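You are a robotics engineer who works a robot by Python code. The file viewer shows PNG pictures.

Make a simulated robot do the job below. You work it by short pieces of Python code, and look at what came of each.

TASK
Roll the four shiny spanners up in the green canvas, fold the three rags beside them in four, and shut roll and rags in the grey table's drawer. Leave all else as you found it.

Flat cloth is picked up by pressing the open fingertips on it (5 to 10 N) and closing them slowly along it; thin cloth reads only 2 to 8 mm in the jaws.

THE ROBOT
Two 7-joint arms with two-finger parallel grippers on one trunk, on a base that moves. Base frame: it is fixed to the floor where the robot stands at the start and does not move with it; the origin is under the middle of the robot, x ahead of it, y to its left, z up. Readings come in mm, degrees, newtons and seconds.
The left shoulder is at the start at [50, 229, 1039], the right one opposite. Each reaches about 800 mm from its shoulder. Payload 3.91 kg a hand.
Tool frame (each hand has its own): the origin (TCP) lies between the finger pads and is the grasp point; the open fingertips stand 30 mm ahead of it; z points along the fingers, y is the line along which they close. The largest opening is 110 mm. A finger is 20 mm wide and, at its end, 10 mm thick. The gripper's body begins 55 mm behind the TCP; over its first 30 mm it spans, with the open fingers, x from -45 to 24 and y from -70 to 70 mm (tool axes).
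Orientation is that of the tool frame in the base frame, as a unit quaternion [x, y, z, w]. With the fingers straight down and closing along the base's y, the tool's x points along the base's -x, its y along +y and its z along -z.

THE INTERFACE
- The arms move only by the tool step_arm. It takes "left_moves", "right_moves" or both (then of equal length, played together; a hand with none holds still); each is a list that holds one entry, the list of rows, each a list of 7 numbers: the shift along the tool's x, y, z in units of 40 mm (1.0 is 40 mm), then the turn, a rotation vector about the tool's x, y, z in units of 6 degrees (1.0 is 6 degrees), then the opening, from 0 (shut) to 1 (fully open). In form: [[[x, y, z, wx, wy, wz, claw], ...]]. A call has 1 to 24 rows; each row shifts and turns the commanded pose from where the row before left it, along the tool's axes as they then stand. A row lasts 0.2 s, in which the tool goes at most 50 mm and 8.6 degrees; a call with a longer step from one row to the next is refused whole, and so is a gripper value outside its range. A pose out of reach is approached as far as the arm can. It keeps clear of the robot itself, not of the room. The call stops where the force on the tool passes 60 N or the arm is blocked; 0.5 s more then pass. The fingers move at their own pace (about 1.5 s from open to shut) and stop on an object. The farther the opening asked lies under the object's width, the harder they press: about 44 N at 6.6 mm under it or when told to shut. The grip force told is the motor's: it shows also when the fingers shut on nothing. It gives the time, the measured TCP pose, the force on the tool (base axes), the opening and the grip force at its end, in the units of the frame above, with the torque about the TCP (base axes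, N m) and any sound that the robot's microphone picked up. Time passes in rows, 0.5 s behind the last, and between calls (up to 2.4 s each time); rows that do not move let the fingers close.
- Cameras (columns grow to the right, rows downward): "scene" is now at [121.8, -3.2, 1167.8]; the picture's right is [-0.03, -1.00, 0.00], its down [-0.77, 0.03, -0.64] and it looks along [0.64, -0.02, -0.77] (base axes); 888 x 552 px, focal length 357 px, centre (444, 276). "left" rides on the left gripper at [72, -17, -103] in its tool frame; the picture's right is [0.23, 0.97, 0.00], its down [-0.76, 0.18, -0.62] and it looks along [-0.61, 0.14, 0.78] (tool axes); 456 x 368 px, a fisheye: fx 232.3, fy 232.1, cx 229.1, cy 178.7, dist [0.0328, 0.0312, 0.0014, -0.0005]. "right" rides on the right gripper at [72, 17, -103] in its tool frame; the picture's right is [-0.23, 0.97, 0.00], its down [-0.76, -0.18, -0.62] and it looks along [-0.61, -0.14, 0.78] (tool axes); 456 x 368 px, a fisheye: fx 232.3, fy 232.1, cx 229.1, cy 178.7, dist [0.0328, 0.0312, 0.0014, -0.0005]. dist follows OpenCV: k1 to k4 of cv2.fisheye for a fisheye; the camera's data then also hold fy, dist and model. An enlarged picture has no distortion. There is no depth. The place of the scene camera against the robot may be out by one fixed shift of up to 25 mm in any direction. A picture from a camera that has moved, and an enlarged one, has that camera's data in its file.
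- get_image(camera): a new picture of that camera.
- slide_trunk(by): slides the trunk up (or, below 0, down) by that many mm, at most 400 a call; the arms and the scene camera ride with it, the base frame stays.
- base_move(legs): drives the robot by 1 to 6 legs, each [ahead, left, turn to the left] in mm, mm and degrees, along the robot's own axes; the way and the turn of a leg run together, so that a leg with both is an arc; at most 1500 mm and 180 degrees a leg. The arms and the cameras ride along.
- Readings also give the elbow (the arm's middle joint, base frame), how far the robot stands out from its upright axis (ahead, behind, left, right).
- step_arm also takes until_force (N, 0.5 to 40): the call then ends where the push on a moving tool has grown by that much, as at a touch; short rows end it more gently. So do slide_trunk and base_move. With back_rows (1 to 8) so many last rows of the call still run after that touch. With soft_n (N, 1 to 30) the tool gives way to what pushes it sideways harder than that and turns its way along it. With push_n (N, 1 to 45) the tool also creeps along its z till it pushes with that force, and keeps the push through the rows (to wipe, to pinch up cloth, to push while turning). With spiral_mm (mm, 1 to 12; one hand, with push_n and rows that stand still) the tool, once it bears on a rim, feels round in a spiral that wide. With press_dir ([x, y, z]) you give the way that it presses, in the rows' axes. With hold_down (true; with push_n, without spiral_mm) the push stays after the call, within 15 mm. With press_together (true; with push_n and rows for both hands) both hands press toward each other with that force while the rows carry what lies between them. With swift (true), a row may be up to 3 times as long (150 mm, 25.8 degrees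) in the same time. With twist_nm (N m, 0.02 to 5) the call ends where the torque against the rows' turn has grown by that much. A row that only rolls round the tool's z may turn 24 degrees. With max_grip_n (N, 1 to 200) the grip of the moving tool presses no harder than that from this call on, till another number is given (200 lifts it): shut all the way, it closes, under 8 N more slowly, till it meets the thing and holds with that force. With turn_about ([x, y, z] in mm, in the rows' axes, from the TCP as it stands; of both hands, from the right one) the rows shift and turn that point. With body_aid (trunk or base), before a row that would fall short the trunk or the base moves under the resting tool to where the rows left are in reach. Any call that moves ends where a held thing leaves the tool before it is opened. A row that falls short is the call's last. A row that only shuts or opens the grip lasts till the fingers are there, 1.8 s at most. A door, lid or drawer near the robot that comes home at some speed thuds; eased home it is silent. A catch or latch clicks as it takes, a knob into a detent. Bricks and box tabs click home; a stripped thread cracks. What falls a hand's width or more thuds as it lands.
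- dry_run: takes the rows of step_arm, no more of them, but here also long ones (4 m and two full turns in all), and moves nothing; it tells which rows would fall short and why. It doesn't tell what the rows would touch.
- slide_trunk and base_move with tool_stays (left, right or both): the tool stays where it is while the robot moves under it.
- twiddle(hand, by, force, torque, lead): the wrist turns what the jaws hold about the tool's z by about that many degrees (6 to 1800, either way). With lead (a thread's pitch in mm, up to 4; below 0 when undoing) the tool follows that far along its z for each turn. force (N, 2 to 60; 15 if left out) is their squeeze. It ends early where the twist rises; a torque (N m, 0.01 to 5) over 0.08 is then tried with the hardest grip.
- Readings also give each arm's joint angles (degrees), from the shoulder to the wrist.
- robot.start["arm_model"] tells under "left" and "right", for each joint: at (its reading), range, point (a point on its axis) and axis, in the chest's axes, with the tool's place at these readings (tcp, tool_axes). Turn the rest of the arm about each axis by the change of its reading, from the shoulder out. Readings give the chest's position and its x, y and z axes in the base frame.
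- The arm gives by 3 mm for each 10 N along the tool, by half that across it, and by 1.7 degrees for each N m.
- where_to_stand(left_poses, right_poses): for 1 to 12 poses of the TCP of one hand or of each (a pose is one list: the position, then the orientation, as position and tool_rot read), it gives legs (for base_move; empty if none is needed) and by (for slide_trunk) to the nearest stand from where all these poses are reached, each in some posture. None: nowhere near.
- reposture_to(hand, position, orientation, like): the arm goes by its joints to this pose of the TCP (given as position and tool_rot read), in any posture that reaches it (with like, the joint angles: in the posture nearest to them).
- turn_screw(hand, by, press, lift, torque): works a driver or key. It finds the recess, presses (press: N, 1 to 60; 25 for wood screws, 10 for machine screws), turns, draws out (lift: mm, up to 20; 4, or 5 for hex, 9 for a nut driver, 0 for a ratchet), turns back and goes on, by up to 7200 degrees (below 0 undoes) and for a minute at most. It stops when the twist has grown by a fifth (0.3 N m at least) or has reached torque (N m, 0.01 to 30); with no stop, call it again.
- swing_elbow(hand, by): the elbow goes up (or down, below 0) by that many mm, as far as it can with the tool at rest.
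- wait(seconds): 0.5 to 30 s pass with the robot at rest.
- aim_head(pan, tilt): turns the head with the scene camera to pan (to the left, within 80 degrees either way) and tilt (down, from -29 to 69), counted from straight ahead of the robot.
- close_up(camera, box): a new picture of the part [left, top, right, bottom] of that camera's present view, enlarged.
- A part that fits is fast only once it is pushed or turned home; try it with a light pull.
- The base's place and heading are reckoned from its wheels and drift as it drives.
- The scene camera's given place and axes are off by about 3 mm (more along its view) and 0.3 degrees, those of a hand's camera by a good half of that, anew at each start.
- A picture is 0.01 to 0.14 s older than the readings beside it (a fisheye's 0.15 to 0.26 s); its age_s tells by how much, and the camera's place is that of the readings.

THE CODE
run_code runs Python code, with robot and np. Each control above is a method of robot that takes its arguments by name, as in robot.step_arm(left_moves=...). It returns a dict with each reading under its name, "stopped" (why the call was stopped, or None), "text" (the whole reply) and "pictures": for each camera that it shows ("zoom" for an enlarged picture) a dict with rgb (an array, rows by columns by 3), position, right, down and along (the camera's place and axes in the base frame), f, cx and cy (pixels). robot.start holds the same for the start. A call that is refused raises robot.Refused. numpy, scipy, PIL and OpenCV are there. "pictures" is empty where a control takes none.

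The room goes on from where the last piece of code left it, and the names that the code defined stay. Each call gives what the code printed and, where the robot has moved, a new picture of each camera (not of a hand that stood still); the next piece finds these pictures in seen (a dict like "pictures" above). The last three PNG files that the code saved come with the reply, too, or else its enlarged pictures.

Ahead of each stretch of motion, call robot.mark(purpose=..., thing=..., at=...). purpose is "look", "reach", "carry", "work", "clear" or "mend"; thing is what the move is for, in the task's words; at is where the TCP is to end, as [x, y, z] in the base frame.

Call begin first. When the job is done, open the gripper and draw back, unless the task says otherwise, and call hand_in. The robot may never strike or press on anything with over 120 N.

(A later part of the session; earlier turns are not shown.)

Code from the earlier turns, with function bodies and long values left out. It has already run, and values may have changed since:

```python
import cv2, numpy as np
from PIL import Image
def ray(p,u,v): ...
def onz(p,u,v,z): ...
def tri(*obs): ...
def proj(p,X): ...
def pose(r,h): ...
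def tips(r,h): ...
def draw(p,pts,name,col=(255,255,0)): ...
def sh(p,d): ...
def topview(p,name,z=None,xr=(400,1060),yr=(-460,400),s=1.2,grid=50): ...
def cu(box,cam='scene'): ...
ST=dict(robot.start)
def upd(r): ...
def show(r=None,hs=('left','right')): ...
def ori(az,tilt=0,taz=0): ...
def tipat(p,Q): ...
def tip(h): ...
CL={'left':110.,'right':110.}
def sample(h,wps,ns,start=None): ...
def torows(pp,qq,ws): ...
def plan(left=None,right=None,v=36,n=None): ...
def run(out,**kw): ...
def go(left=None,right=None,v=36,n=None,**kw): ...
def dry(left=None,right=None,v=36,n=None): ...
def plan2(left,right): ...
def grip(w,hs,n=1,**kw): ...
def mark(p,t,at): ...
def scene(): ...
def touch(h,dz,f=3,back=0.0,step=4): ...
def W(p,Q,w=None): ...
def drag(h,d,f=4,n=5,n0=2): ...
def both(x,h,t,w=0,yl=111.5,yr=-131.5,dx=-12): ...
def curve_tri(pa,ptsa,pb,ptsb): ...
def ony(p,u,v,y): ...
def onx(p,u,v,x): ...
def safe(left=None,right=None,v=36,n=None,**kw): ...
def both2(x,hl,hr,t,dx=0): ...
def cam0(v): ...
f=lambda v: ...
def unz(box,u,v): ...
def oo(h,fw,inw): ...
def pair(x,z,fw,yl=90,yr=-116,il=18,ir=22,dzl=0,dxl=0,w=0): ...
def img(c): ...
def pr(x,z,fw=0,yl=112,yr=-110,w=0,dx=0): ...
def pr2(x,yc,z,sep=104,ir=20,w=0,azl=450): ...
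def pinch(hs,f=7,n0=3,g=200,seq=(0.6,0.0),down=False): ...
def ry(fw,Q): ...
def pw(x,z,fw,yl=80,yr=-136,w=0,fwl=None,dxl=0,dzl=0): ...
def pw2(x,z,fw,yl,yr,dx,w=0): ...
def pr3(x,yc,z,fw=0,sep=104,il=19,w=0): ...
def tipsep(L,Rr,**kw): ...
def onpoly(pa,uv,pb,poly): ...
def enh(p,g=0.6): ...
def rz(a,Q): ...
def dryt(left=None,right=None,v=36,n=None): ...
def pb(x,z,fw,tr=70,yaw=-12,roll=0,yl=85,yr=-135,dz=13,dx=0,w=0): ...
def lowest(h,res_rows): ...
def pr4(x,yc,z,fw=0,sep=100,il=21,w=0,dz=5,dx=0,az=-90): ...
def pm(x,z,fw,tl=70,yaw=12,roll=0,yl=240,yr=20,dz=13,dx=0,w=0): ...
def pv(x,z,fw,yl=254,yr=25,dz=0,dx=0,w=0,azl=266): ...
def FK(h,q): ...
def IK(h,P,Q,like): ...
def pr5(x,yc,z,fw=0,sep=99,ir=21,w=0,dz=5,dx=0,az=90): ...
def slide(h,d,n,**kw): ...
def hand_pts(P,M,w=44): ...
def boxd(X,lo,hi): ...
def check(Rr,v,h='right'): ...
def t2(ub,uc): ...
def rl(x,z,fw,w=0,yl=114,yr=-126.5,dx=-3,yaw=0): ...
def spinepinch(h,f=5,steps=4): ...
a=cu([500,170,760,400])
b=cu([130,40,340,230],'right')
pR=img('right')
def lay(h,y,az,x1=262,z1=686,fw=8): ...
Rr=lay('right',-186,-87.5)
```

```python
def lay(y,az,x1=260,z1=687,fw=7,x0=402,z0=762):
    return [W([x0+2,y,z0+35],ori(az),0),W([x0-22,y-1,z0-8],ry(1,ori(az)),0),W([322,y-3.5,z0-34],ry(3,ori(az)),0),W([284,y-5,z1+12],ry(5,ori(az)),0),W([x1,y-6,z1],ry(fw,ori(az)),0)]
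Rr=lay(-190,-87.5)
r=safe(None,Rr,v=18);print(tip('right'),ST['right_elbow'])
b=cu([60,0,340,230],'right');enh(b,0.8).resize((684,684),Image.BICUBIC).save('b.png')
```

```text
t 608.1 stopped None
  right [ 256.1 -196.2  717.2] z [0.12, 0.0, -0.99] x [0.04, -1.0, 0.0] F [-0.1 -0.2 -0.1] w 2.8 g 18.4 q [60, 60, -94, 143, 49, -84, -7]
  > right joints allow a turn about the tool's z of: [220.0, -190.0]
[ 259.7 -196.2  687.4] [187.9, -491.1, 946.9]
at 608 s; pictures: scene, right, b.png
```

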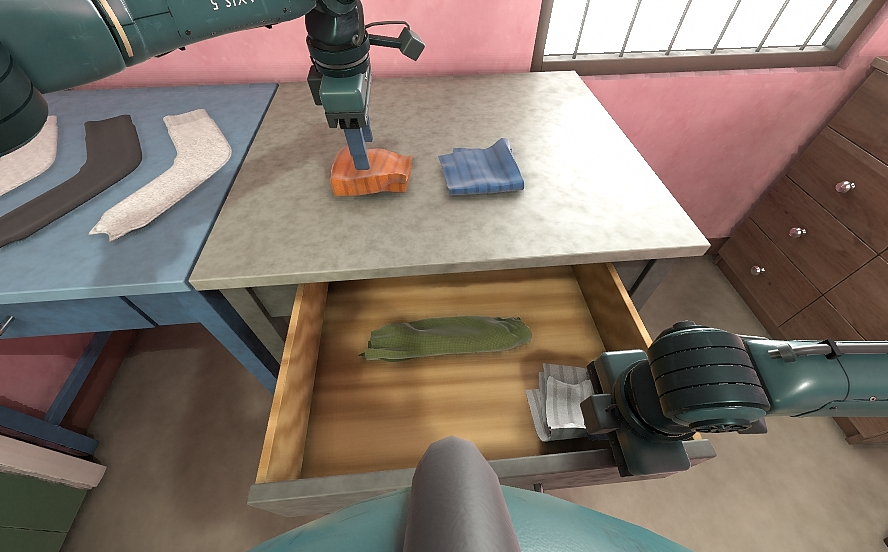

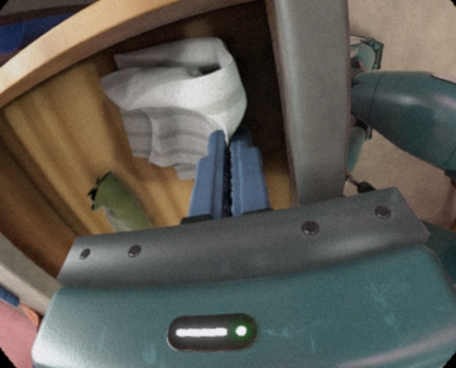

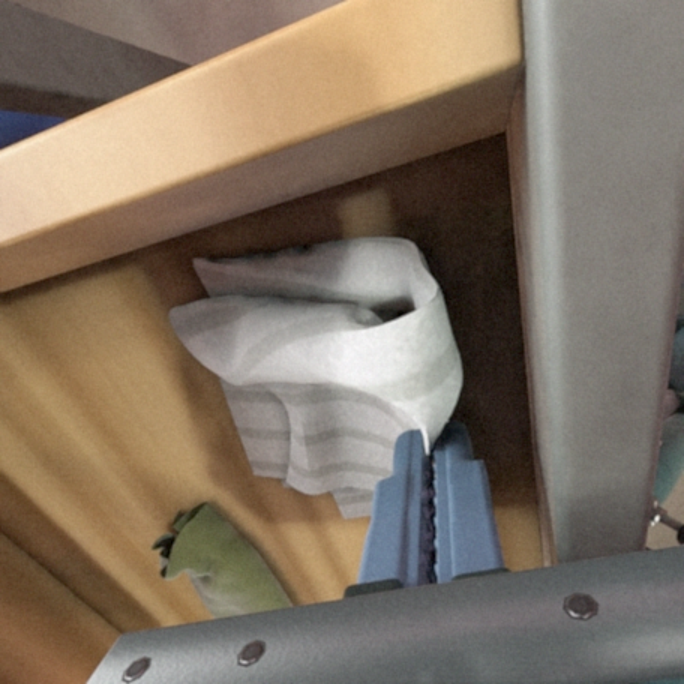

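```python
a=cu([510,350,630,450]);enh(a,0.8).save('a.png')
pR=img('right');topview([pR],'t.png',z=650,xr=(215,420),yr=(-290,-100),s=3.5,grid=25)
```

```text
at 608 s; pictures: a.png, t.png
```

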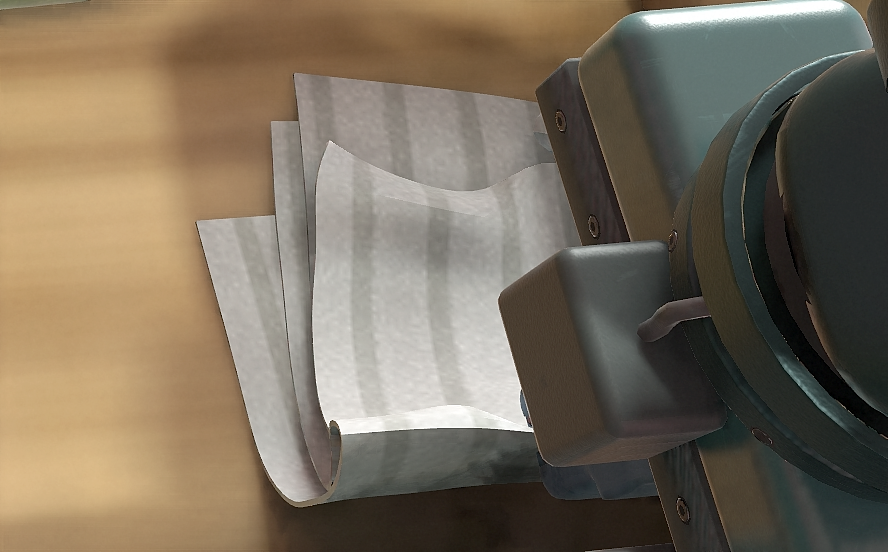

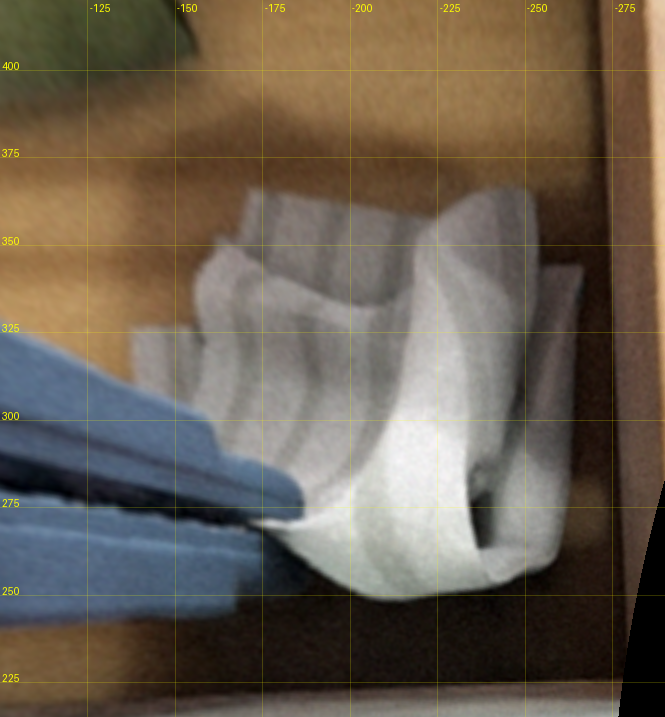

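```python
def lay2(y,az,x1=304,z1=665,x0=430,z0=762):
    return [W([x0-24,y,z0-8],ori(az),0),W([358,y-2,z0-38],ori(az),0),W([322,y-4,z1+28],ori(az),0),W([x1,y-5,z1],ori(az),0)]
Rr=[W([320,-193,752],ry(4,ori(-87.5)),0),W([390,-190,795],ori(-87.5),0),W([436,-188,784],ori(-87.5),0)]+lay2(-189,-87.5)
mark('mend','white rag',(304,-194,695))
r=safe(None,Rr,v=[22,22,14,14,18,16,12]);print(tip('right'),ST['right_elbow'])
a=cu([500,310,640,430]);enh(a,0.8).save('a.png')
pR=img('right');topview([pR],'t.png',z=650,xr=(215,450),yr=(-290,-100),s=3.2,grid=25)
```

```text
t 614.7 stopped None
  right [ 304.  -193.4  694.3] z [-0.0, 0.0, -1.0] x [0.05, -1.0, -0.0] F [-0.2 -0.2  0.2] w 2.8 g 18.2 q [60, 55, -91, 128, 61, -81, -18]
  > right joints allow a turn about the tool's z of: [220.0, -160.0]
[ 304.  -193.3  664.3] [210.0, -473.9, 937.9]
at 615 s; pictures: scene, right, a.png, t.png
```

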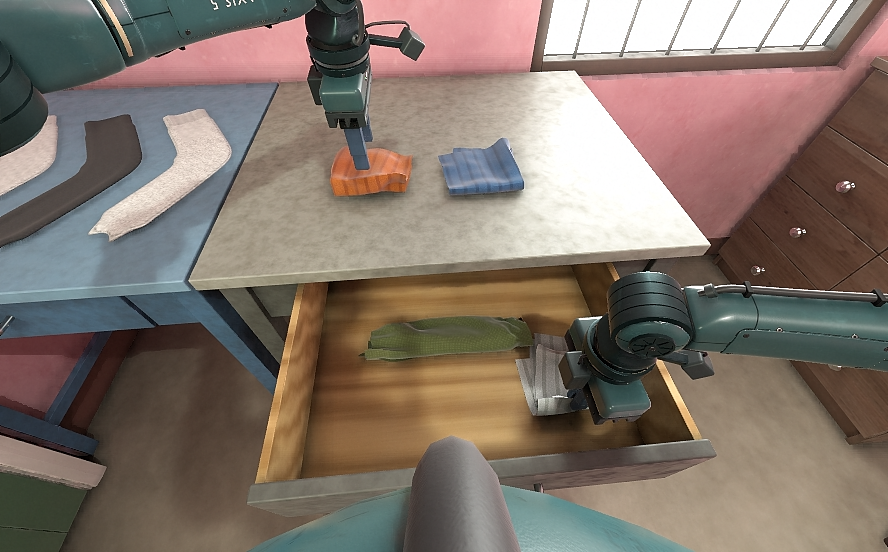

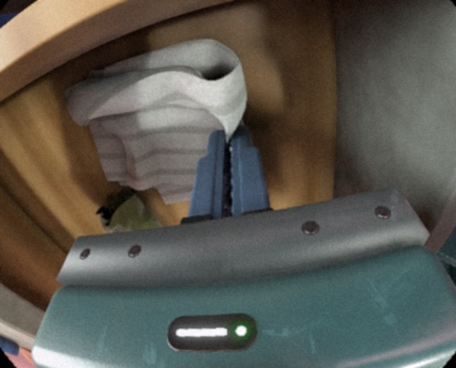

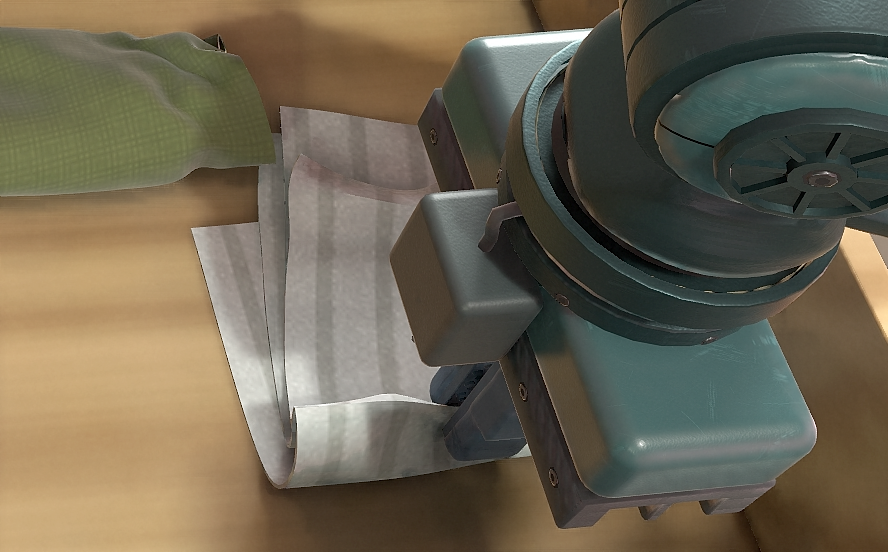

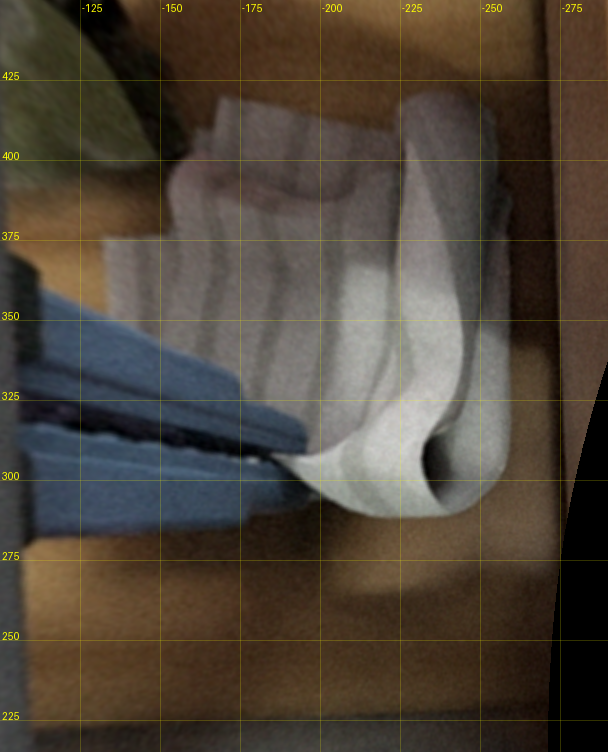

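```python
mark('clear','white rag',(300,-190,790))
grip(18,['right'])
Q=ori(-87.5)
Rr=[W([303,-193.5,676],Q,18),W([272,-195,678],Q,18),W([272,-195,720],Q,30),W([330,-170,800],ori(-88),38)]
r=safe(None,Rr,v=[8,12,22,30]);print(tip('right'))
a=cu([500,310,680,450]);enh(a,0.8).save('a.png')
pR=img('right');topview([pR],'t.png',z=650,xr=(215,450),yr=(-290,-100),s=3.2,grid=25)
```

```text
t 615.3 stopped None
  right [ 304.  -193.5  694.2] z [-0.0, 0.0, -1.0] x [0.05, -1.0, -0.0] F [-0.3 -0.1  0.1] w 17.7 g 0.0 q [60, 55, -91, 128, 61, -81, -18]
  > right joints allow a turn about the tool's z of: [220.0, -160.0]
t 618.0 stopped None
  right [ 330.1 -169.6  830.6] z [-0.0, -0.01, -1.0] x [0.04, -1.0, 0.01] F [-0.2 -0.1 -0.2] w 37.8 g 0.1 q [77, 50, -79, 130, 84, -97, -14]
  > right joints allow a turn about the tool's z of: [190.0, -160.0]
[ 330.  -169.8  800.6]
at 618 s; pictures: scene, right, a.png, t.png
```

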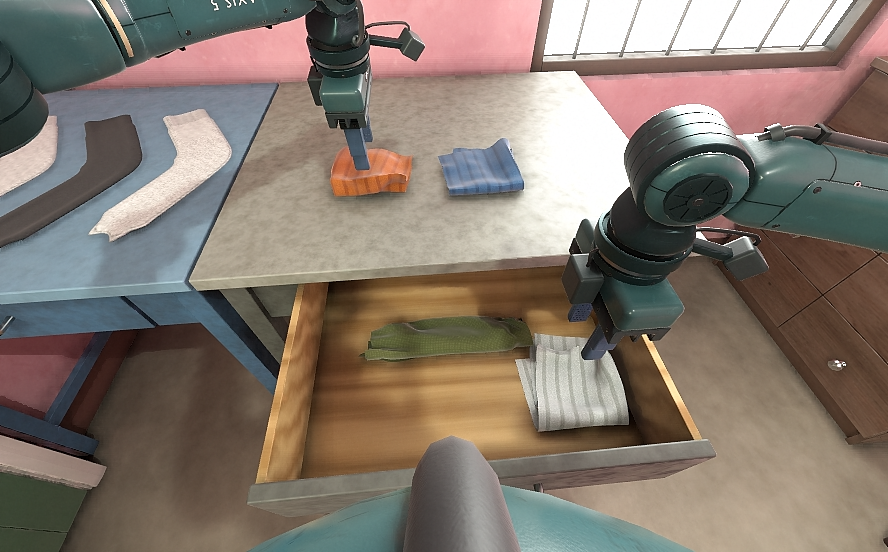

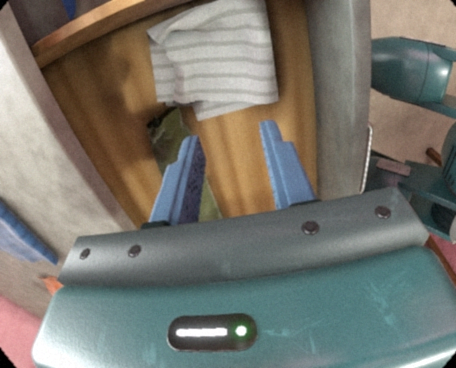

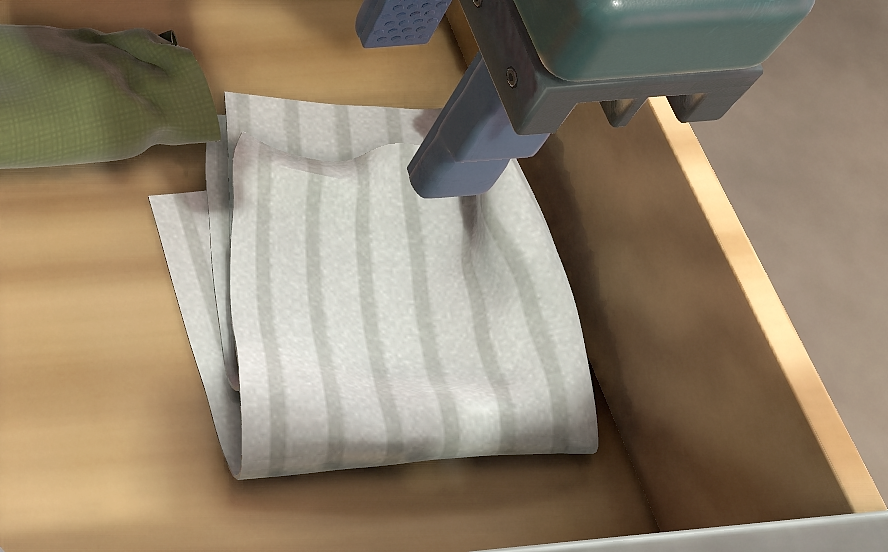

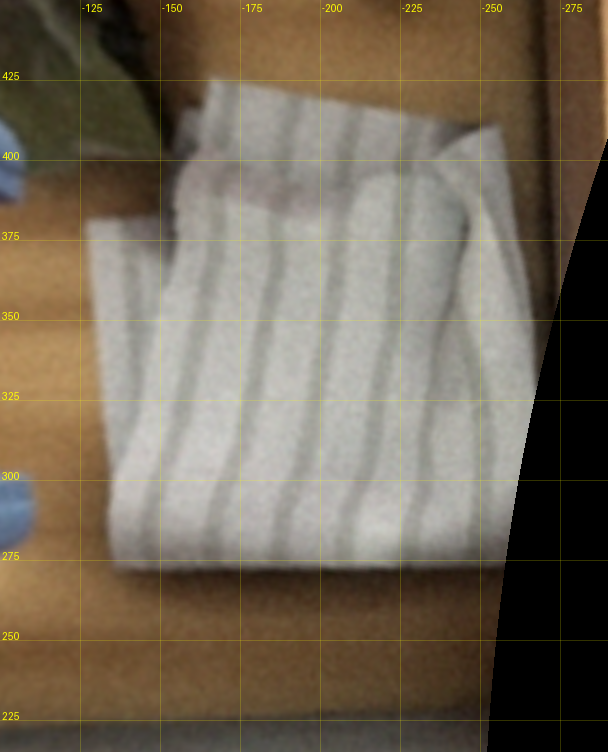

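```python
pL=img('left');s0=scene()
topview([pL],'t.png',z=800,xr=(580,790),yr=(10,200),s=3.2,grid=25)
c=cu([320,130,430,210])
b=cu([200,30,300,190],'left');enh(b,0.9).resize((684,684),Image.BICUBIC).save('b.png')
print('bottom edge',onz(c,168,456,784),onz(c,400,440,786),onz(c,650,428,784))
print('top R',tri((c,660,311),(pL,260,48)),'top L',tri((c,137,345),(pL,223,175)))
```

```text
bottom edge [623.1 156.7 784. ] [623.8 100.4 786. ] [627.9  40.1 784. ]
top R (array([626.,  38., 819.]), [3.3, 3.3]) top L (array([627.3, 158.3, 813.6]), [0.9, 0.9])
at 618 s; pictures: t.png, b.png
```

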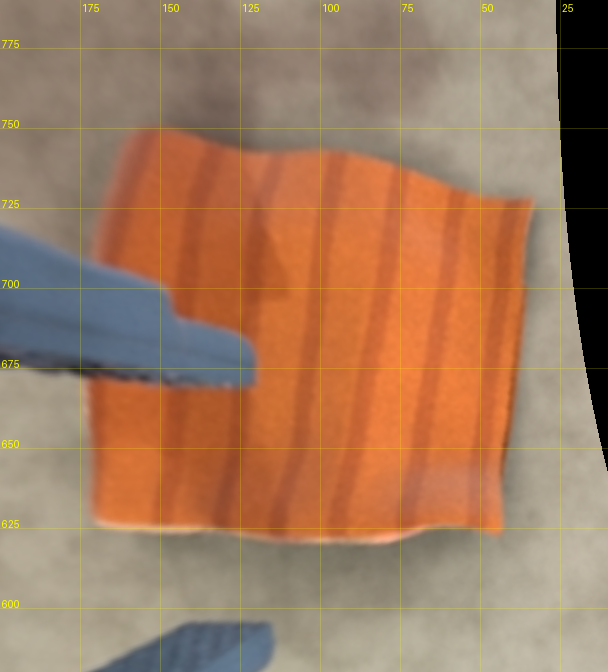

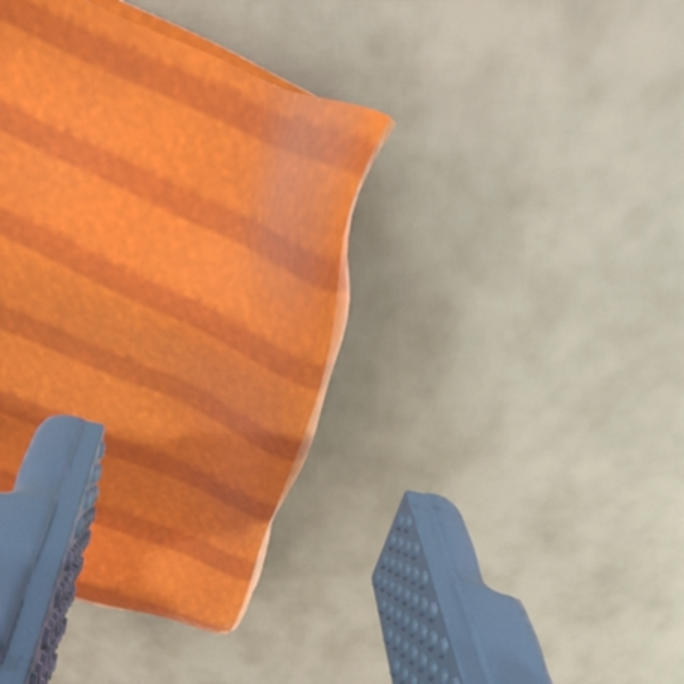

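```python
L=[W([628,94,825],ry(6,ori(-90)),34),W([629,92,790],ry(5,ori(-90)),34)]
Rr=[W([460,-135,845],ry(5,ori(-89)),44),W([612,-120,862],ry(9,ori(-89)),46)]
mark('reach','orange rag',(626,92,820))
r=safe(L,Rr,v=[34,28])
mark('work','orange rag',(626,92,820))
grip(0,['left'])
a=cu([310,120,450,220]);Image.fromarray(a['rgb']).save('a.png')
b=cu([130,20,340,230],'left');Image.fromarray(b['rgb']).resize((684,684),Image.BICUBIC).save('b.png')
```

```text
t 620.7 stopped None
  left [626.3  92.1 820.2] z [0.09, 0.0, -1.0] x [0.0, -1.0, -0.0] F [-0.5 -1.2  0.3] w 34.1 g 0.1 q [93, 10, -103, 48, -83, 79, -51]
  right [ 607.5 -120.5  893.3] z [0.16, 0.0, -0.99] x [0.02, -1.0, 0.0] F [-0.4 -0.2 -0.1] w 46.8 g 0.1 q [89, 17, -78, 61, 77, -93, -49]
  > left joints allow a turn about the tool's z of: [120.0, -220.0]
  > right joints allow a turn about the tool's z of: [220.0, -120.0]
t 625.8 stopped None
  left [626.3  91.9 820.1] z [0.09, 0.0, -1.0] x [-0.0, -1.0, -0.0] F [ 0.2 -1.3  1.5] w 3.1 g 18.3 q [93, 10, -103, 48, -83, 79, -52]
  > left joints allow a turn about the tool's z of: [120.0, -220.0]
at 626 s; pictures: scene, right, left, a.png, b.png
```

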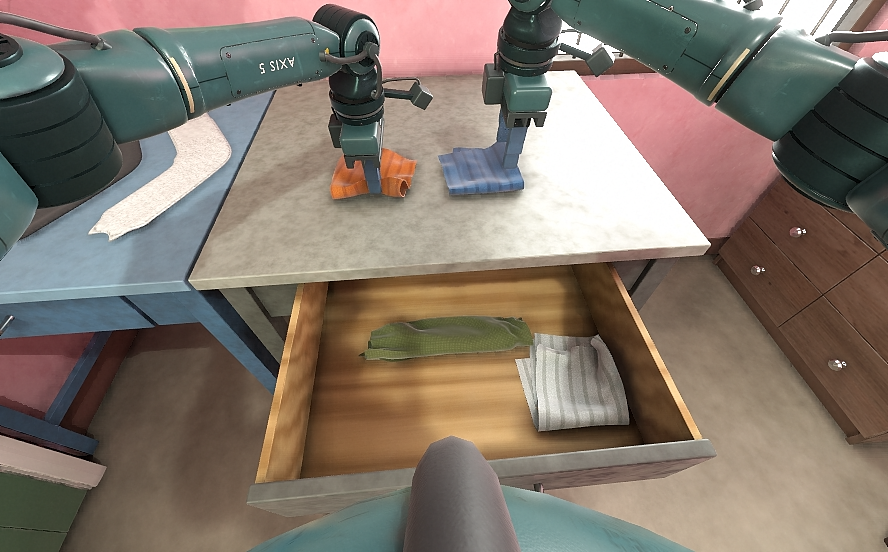

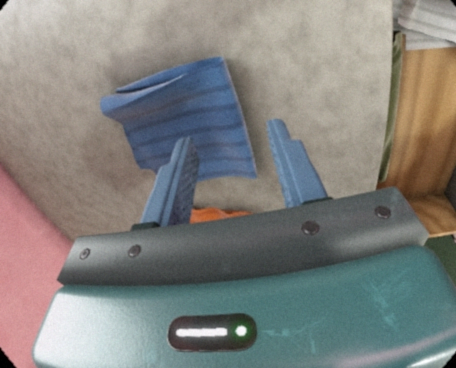

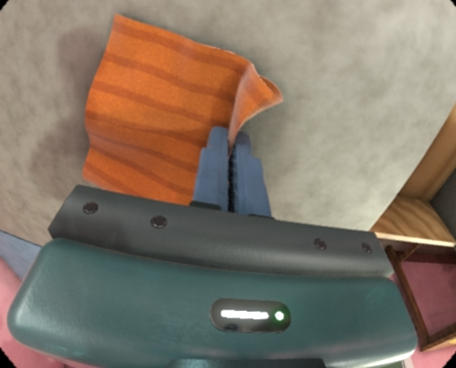

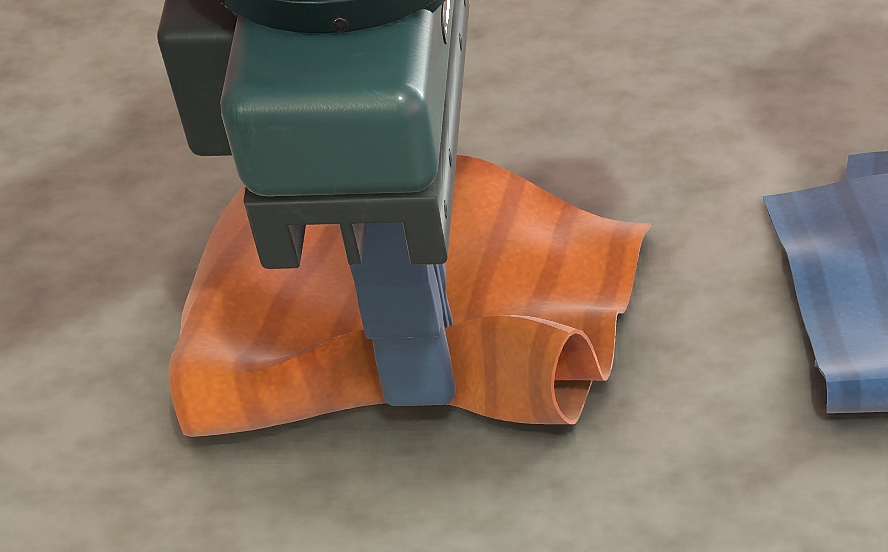

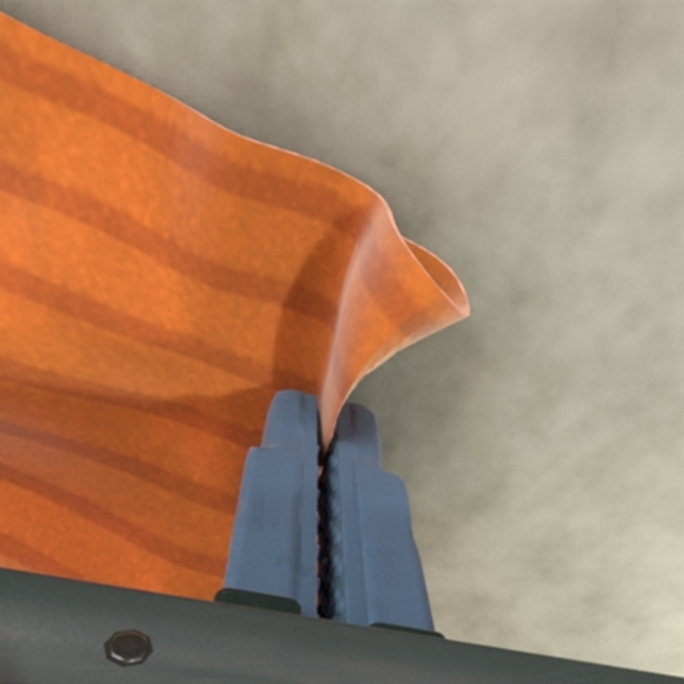

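```python
L=[W([600,92,850],ry(4,ori(-90)),0),W([510,90,900],ry(2,ori(-89)),0),W([425,90,835],ori(-87.5),0)]
mark('carry','orange rag',(294,84,692))
r=safe(L,None,v=[20,24,20])
a=cu([260,190,460,370]);Image.fromarray(a['rgb']).save('a.png')
b=cu([130,10,340,220],'left');Image.fromarray(b['rgb']).resize((684,684),Image.BICUBIC).save('b.png')
```

```text
t 629.3 stopped None
  left [424.5  89.8 864.3] z [0.0, -0.0, -1.0] x [0.05, -1.0, 0.0] F [-0.3 -0.6  0.2] w 3.1 g 17.3 q [103, 32, -102, 107, -81, 82, -13]
  > left joints allow a turn about the tool's z of: [160.0, -200.0]
at 629 s; pictures: scene, left, a.png, b.png
```

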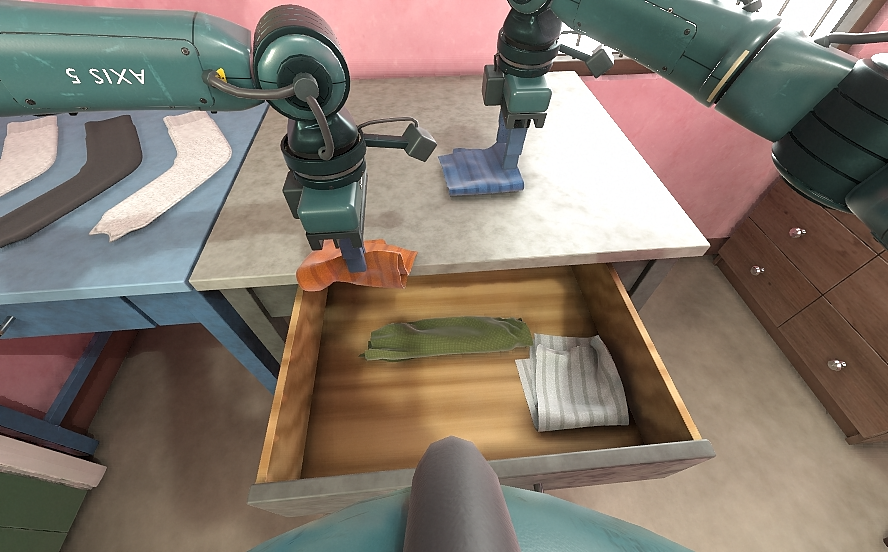

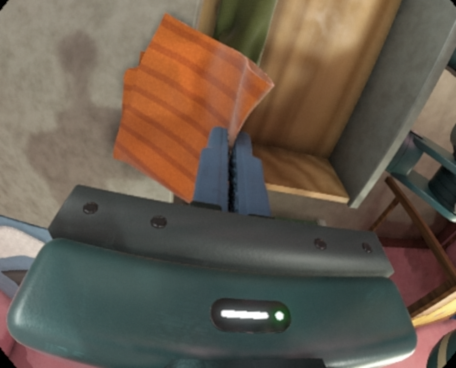

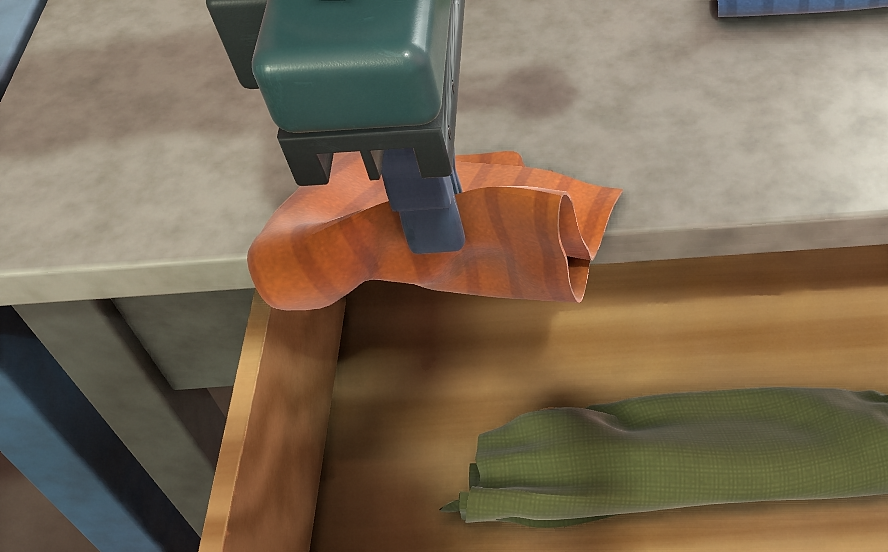

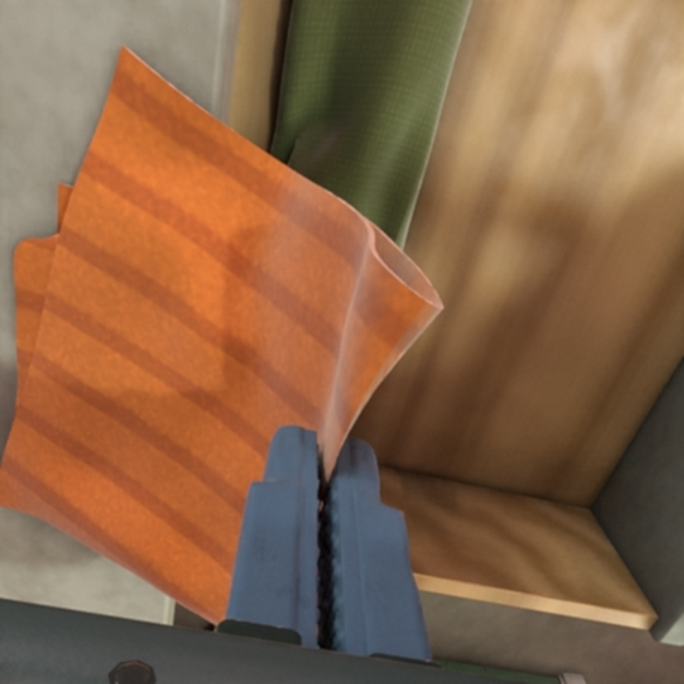

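```python
Q=ori(-87.5)
L=[W([368,85,826],Q,0),W([350,82,785],Q,0),W([342,81,735],Q,0),W([316,80,690],Q,0),W([296,79,664],Q,0)]
r=safe(L,None,v=[18,16,16,16,12]);print(tip('left'),ST['left_elbow'])
a=cu([280,310,480,470]);enh(a,0.8).save('a.png')
pL=img('left');topview([pL],'t.png',z=655,xr=(200,450),yr=(-10,200),s=3,grid=25)
```

```text
t 633.5 stopped None
  left [295.6  79.7 694.7] z [-0.0, -0.0, -1.0] x [0.05, -1.0, 0.0] F [-0.4 -1.6  1.2] w 3.1 g 17.7 q [86, 28, -118, 124, -111, 67, 15]
  > left joints allow a turn about the tool's z of: [200.0, -190.0]
[295.6  79.7 664.7] [338.1, 351.9, 1005.8]
at 633 s; pictures: scene, left, a.png, t.png
```

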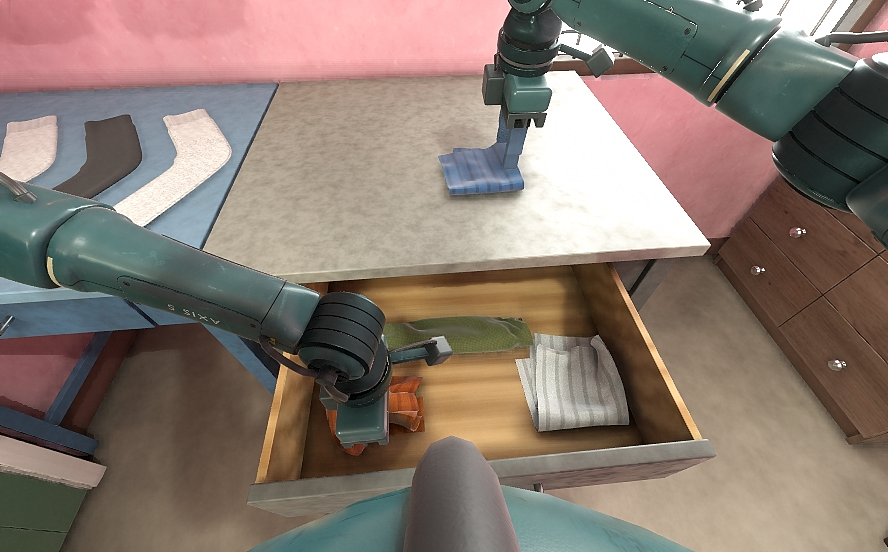

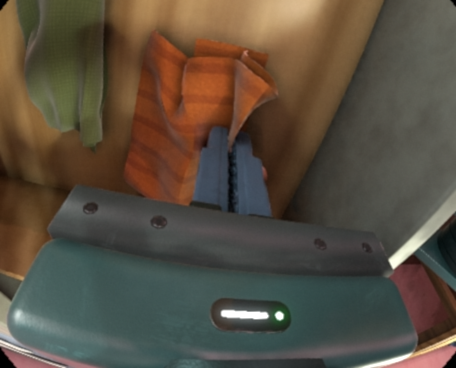

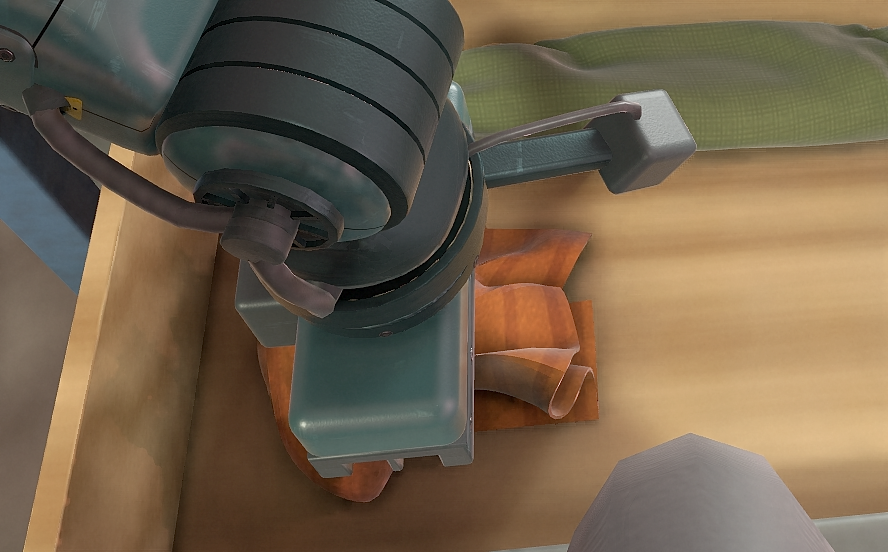

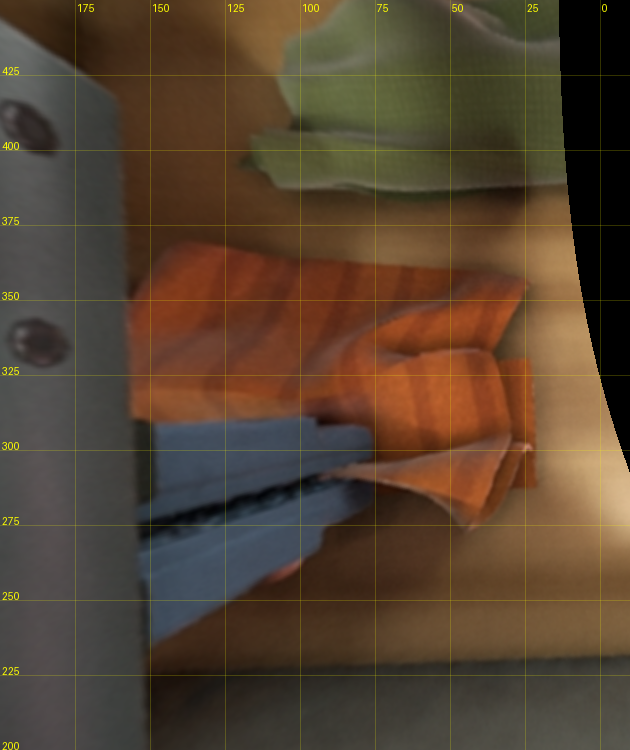

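```python
L=[W([315,80,730],Q,0),W([365,80,785],Q,0),W([415,80,792],Q,0)]
mark('mend','orange rag',(415,80,822))
r=safe(L,None,v=[18,18,12]);print(tip('left'))
```

```text
t 636.7 stopped None
  left [415.1  79.4 821.3] z [-0.0, 0.0, -1.0] x [0.04, -1.0, -0.0] F [-0.3 -1.1  0.2] w 3.1 g 17.7 q [100, 30, -106, 108, -85, 78, -10]
  > left joints allow a turn about the tool's z of: [160.0, -180.0]
[415.1  79.4 791.3]
at 637 s; pictures: scene, left
```

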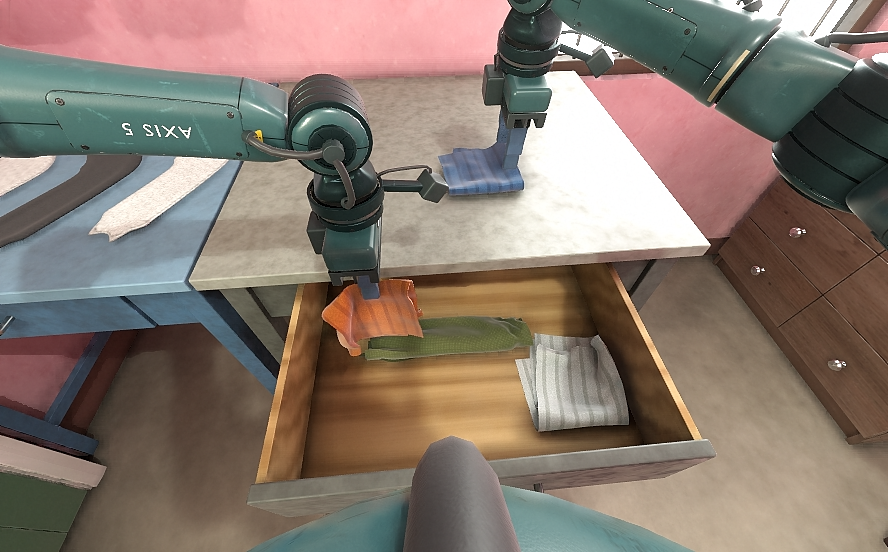

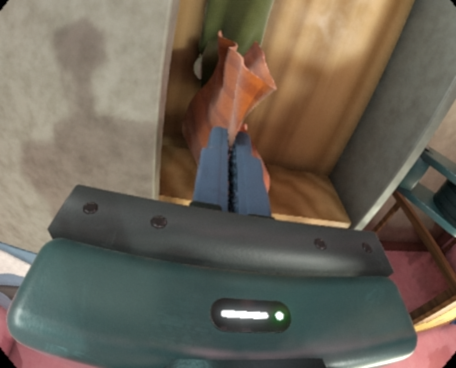

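```python
a=cu([270,230,470,390]);enh(a,0.8).save('a.png')
b=cu([130,10,340,220],'left');enh(b,0.8).resize((684,684),Image.BICUBIC).save('b.png')
```

```text
at 638 s; pictures: a.png, b.png
```

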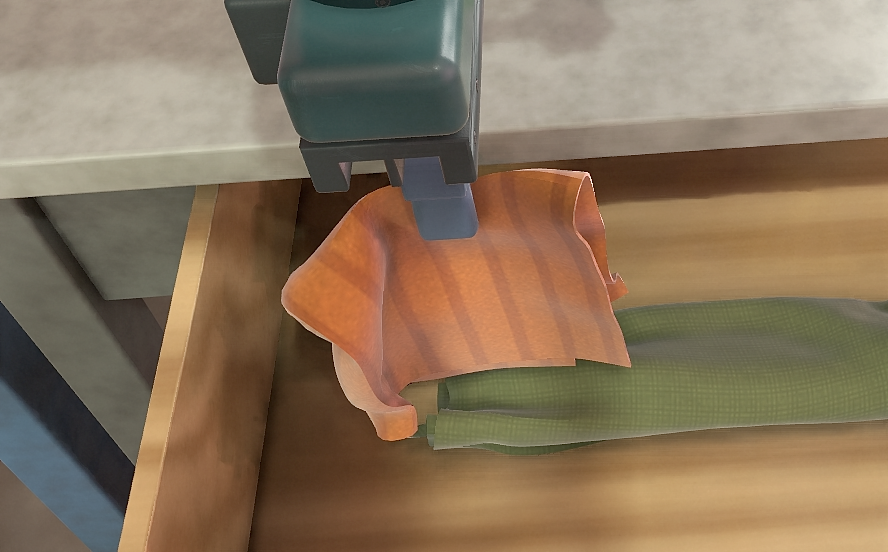

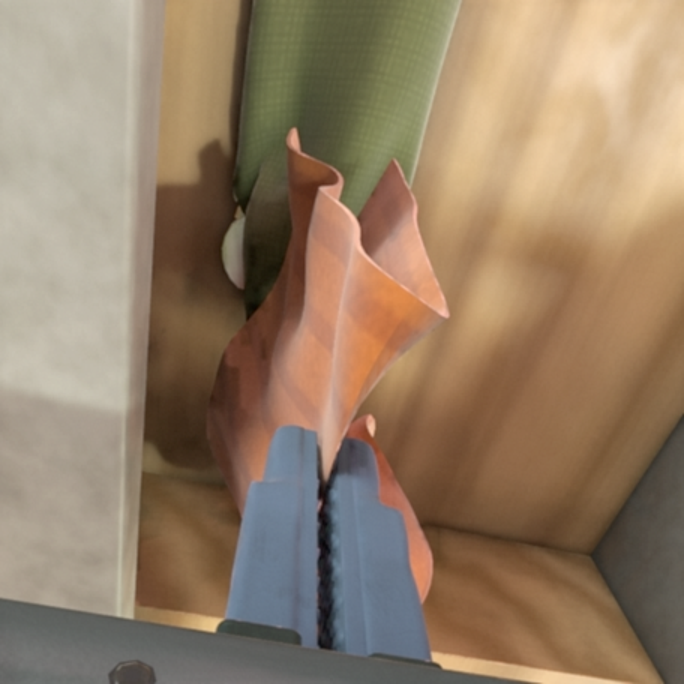

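```python
L=[W([432,84,774],Q,0),W([398,45,754],Q,0),W([356,0,726],Q,0),W([320,-35,692],Q,0),W([300,-53,666],Q,0)]
mark('carry','orange rag',(300,-53,696))
r=safe(L,None,v=[10,16,18,16,12]);print(tip('left'),ST['left_elbow'])
a=cu([380,310,580,470]);enh(a,0.8).save('a.png')
pL=img('left');topview([pL],'t.png',z=655,xr=(200,450),yr=(-150,70),s=3,grid=25)
```

```text
t 642.1 stopped None
  left [299.9 -52.8 695.9] z [-0.0, 0.0, -1.0] x [0.04, -1.0, -0.0] F [ 0.  -1.   0.2] w 3.1 g 17.8 q [84, 3, -113, 105, -102, 69, 19]
  > left joints allow a turn about the tool's z of: [190.0, -180.0]
[299.9 -52.8 665.9] [362.1, 220.1, 996.0]
at 642 s; pictures: scene, left, a.png, t.png
```

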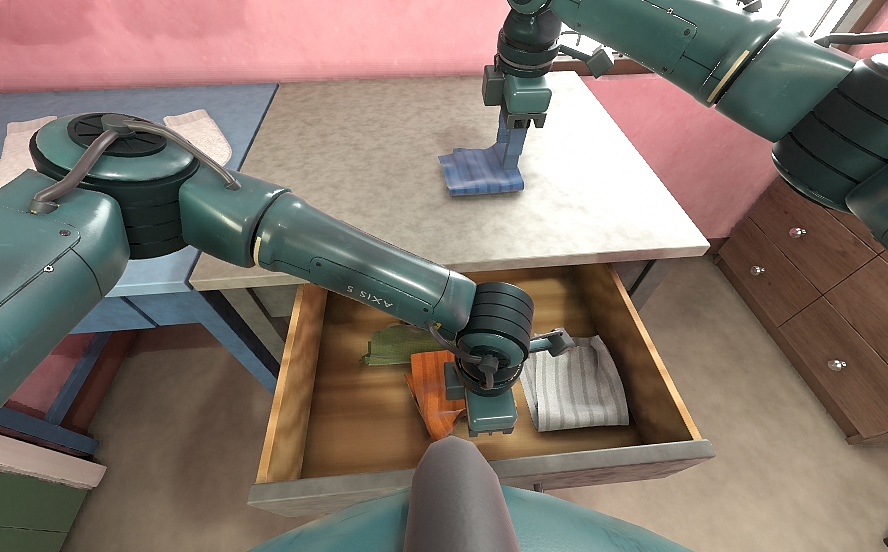

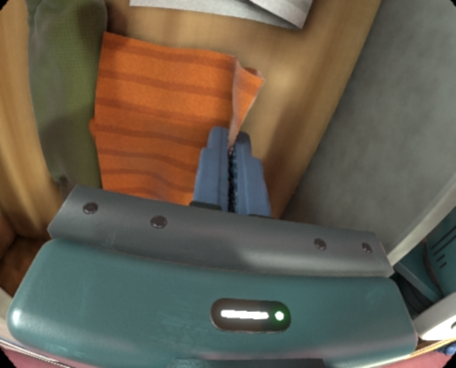

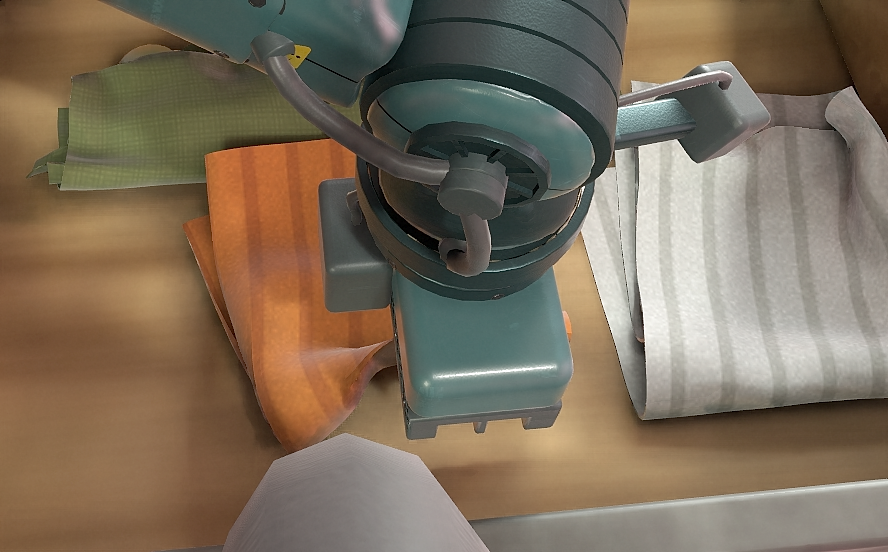

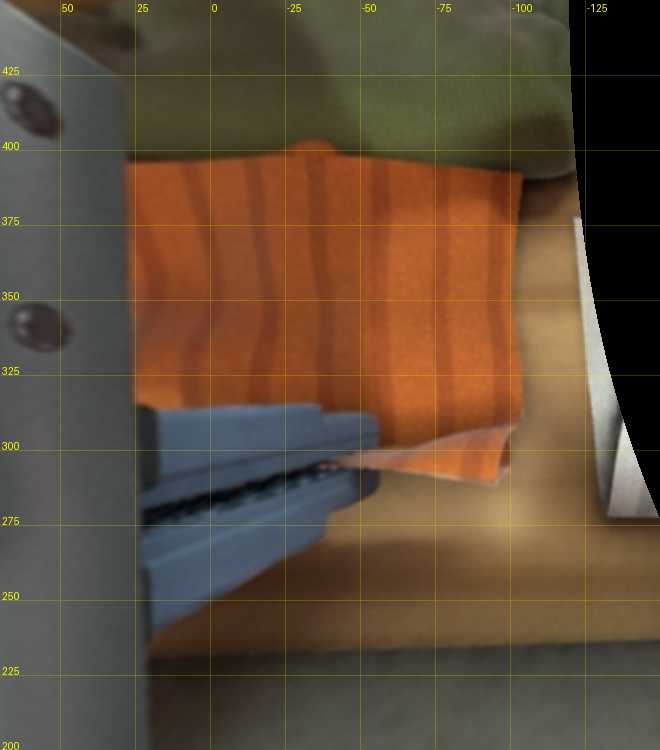

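```python
mark('clear','orange rag',(400,200,880))
grip(18,['left'])
L=[W([299,-53,677],Q,18),W([268,-54,678],Q,18),W([272,-50,725],Q,18),W([335,60,815],Q,18),W([420,250,860],ori(-88),18)]
r=safe(L,None,v=[8,12,22,32,36]);print(tip('left'),ST['left_elbow'])
a=cu([340,300,660,460]);enh(a,0.8).save('a.png')
pR=img('right');topview([pR],'t.png',z=792,xr=(570,790),yr=(-200,10),s=3,grid=25)
c=cu([425,125,545,205]);enh(c,0.8).save('c.png')
```

```text
t 643.0 stopped None
  left [300.2 -53.3 696. ] z [-0.0, -0.0, -1.0] x [0.05, -1.0, -0.0] F [ 0.  -0.9  0.3] w 18.0 g 0.0 q [84, 3, -113, 105, -102, 69, 19]
  > left joints allow a turn about the tool's z of: [190.0, -180.0]
t 647.3 stopped None
  left [419.8 250.6 890.5] z [0.0, -0.0, -1.0] x [0.04, -1.0, 0.0] F [-0.3 -0.8  0. ] w 18.0 g 0.1 q [105, 60, -100, 113, -82, 90, -34]
  > left joints allow a turn about the tool's z of: [130.0, -200.0]
[419.8 250.5 860.5] [228.1, 481.9, 1077.0]
at 647 s; pictures: scene, left, a.png, t.png, c.png
```

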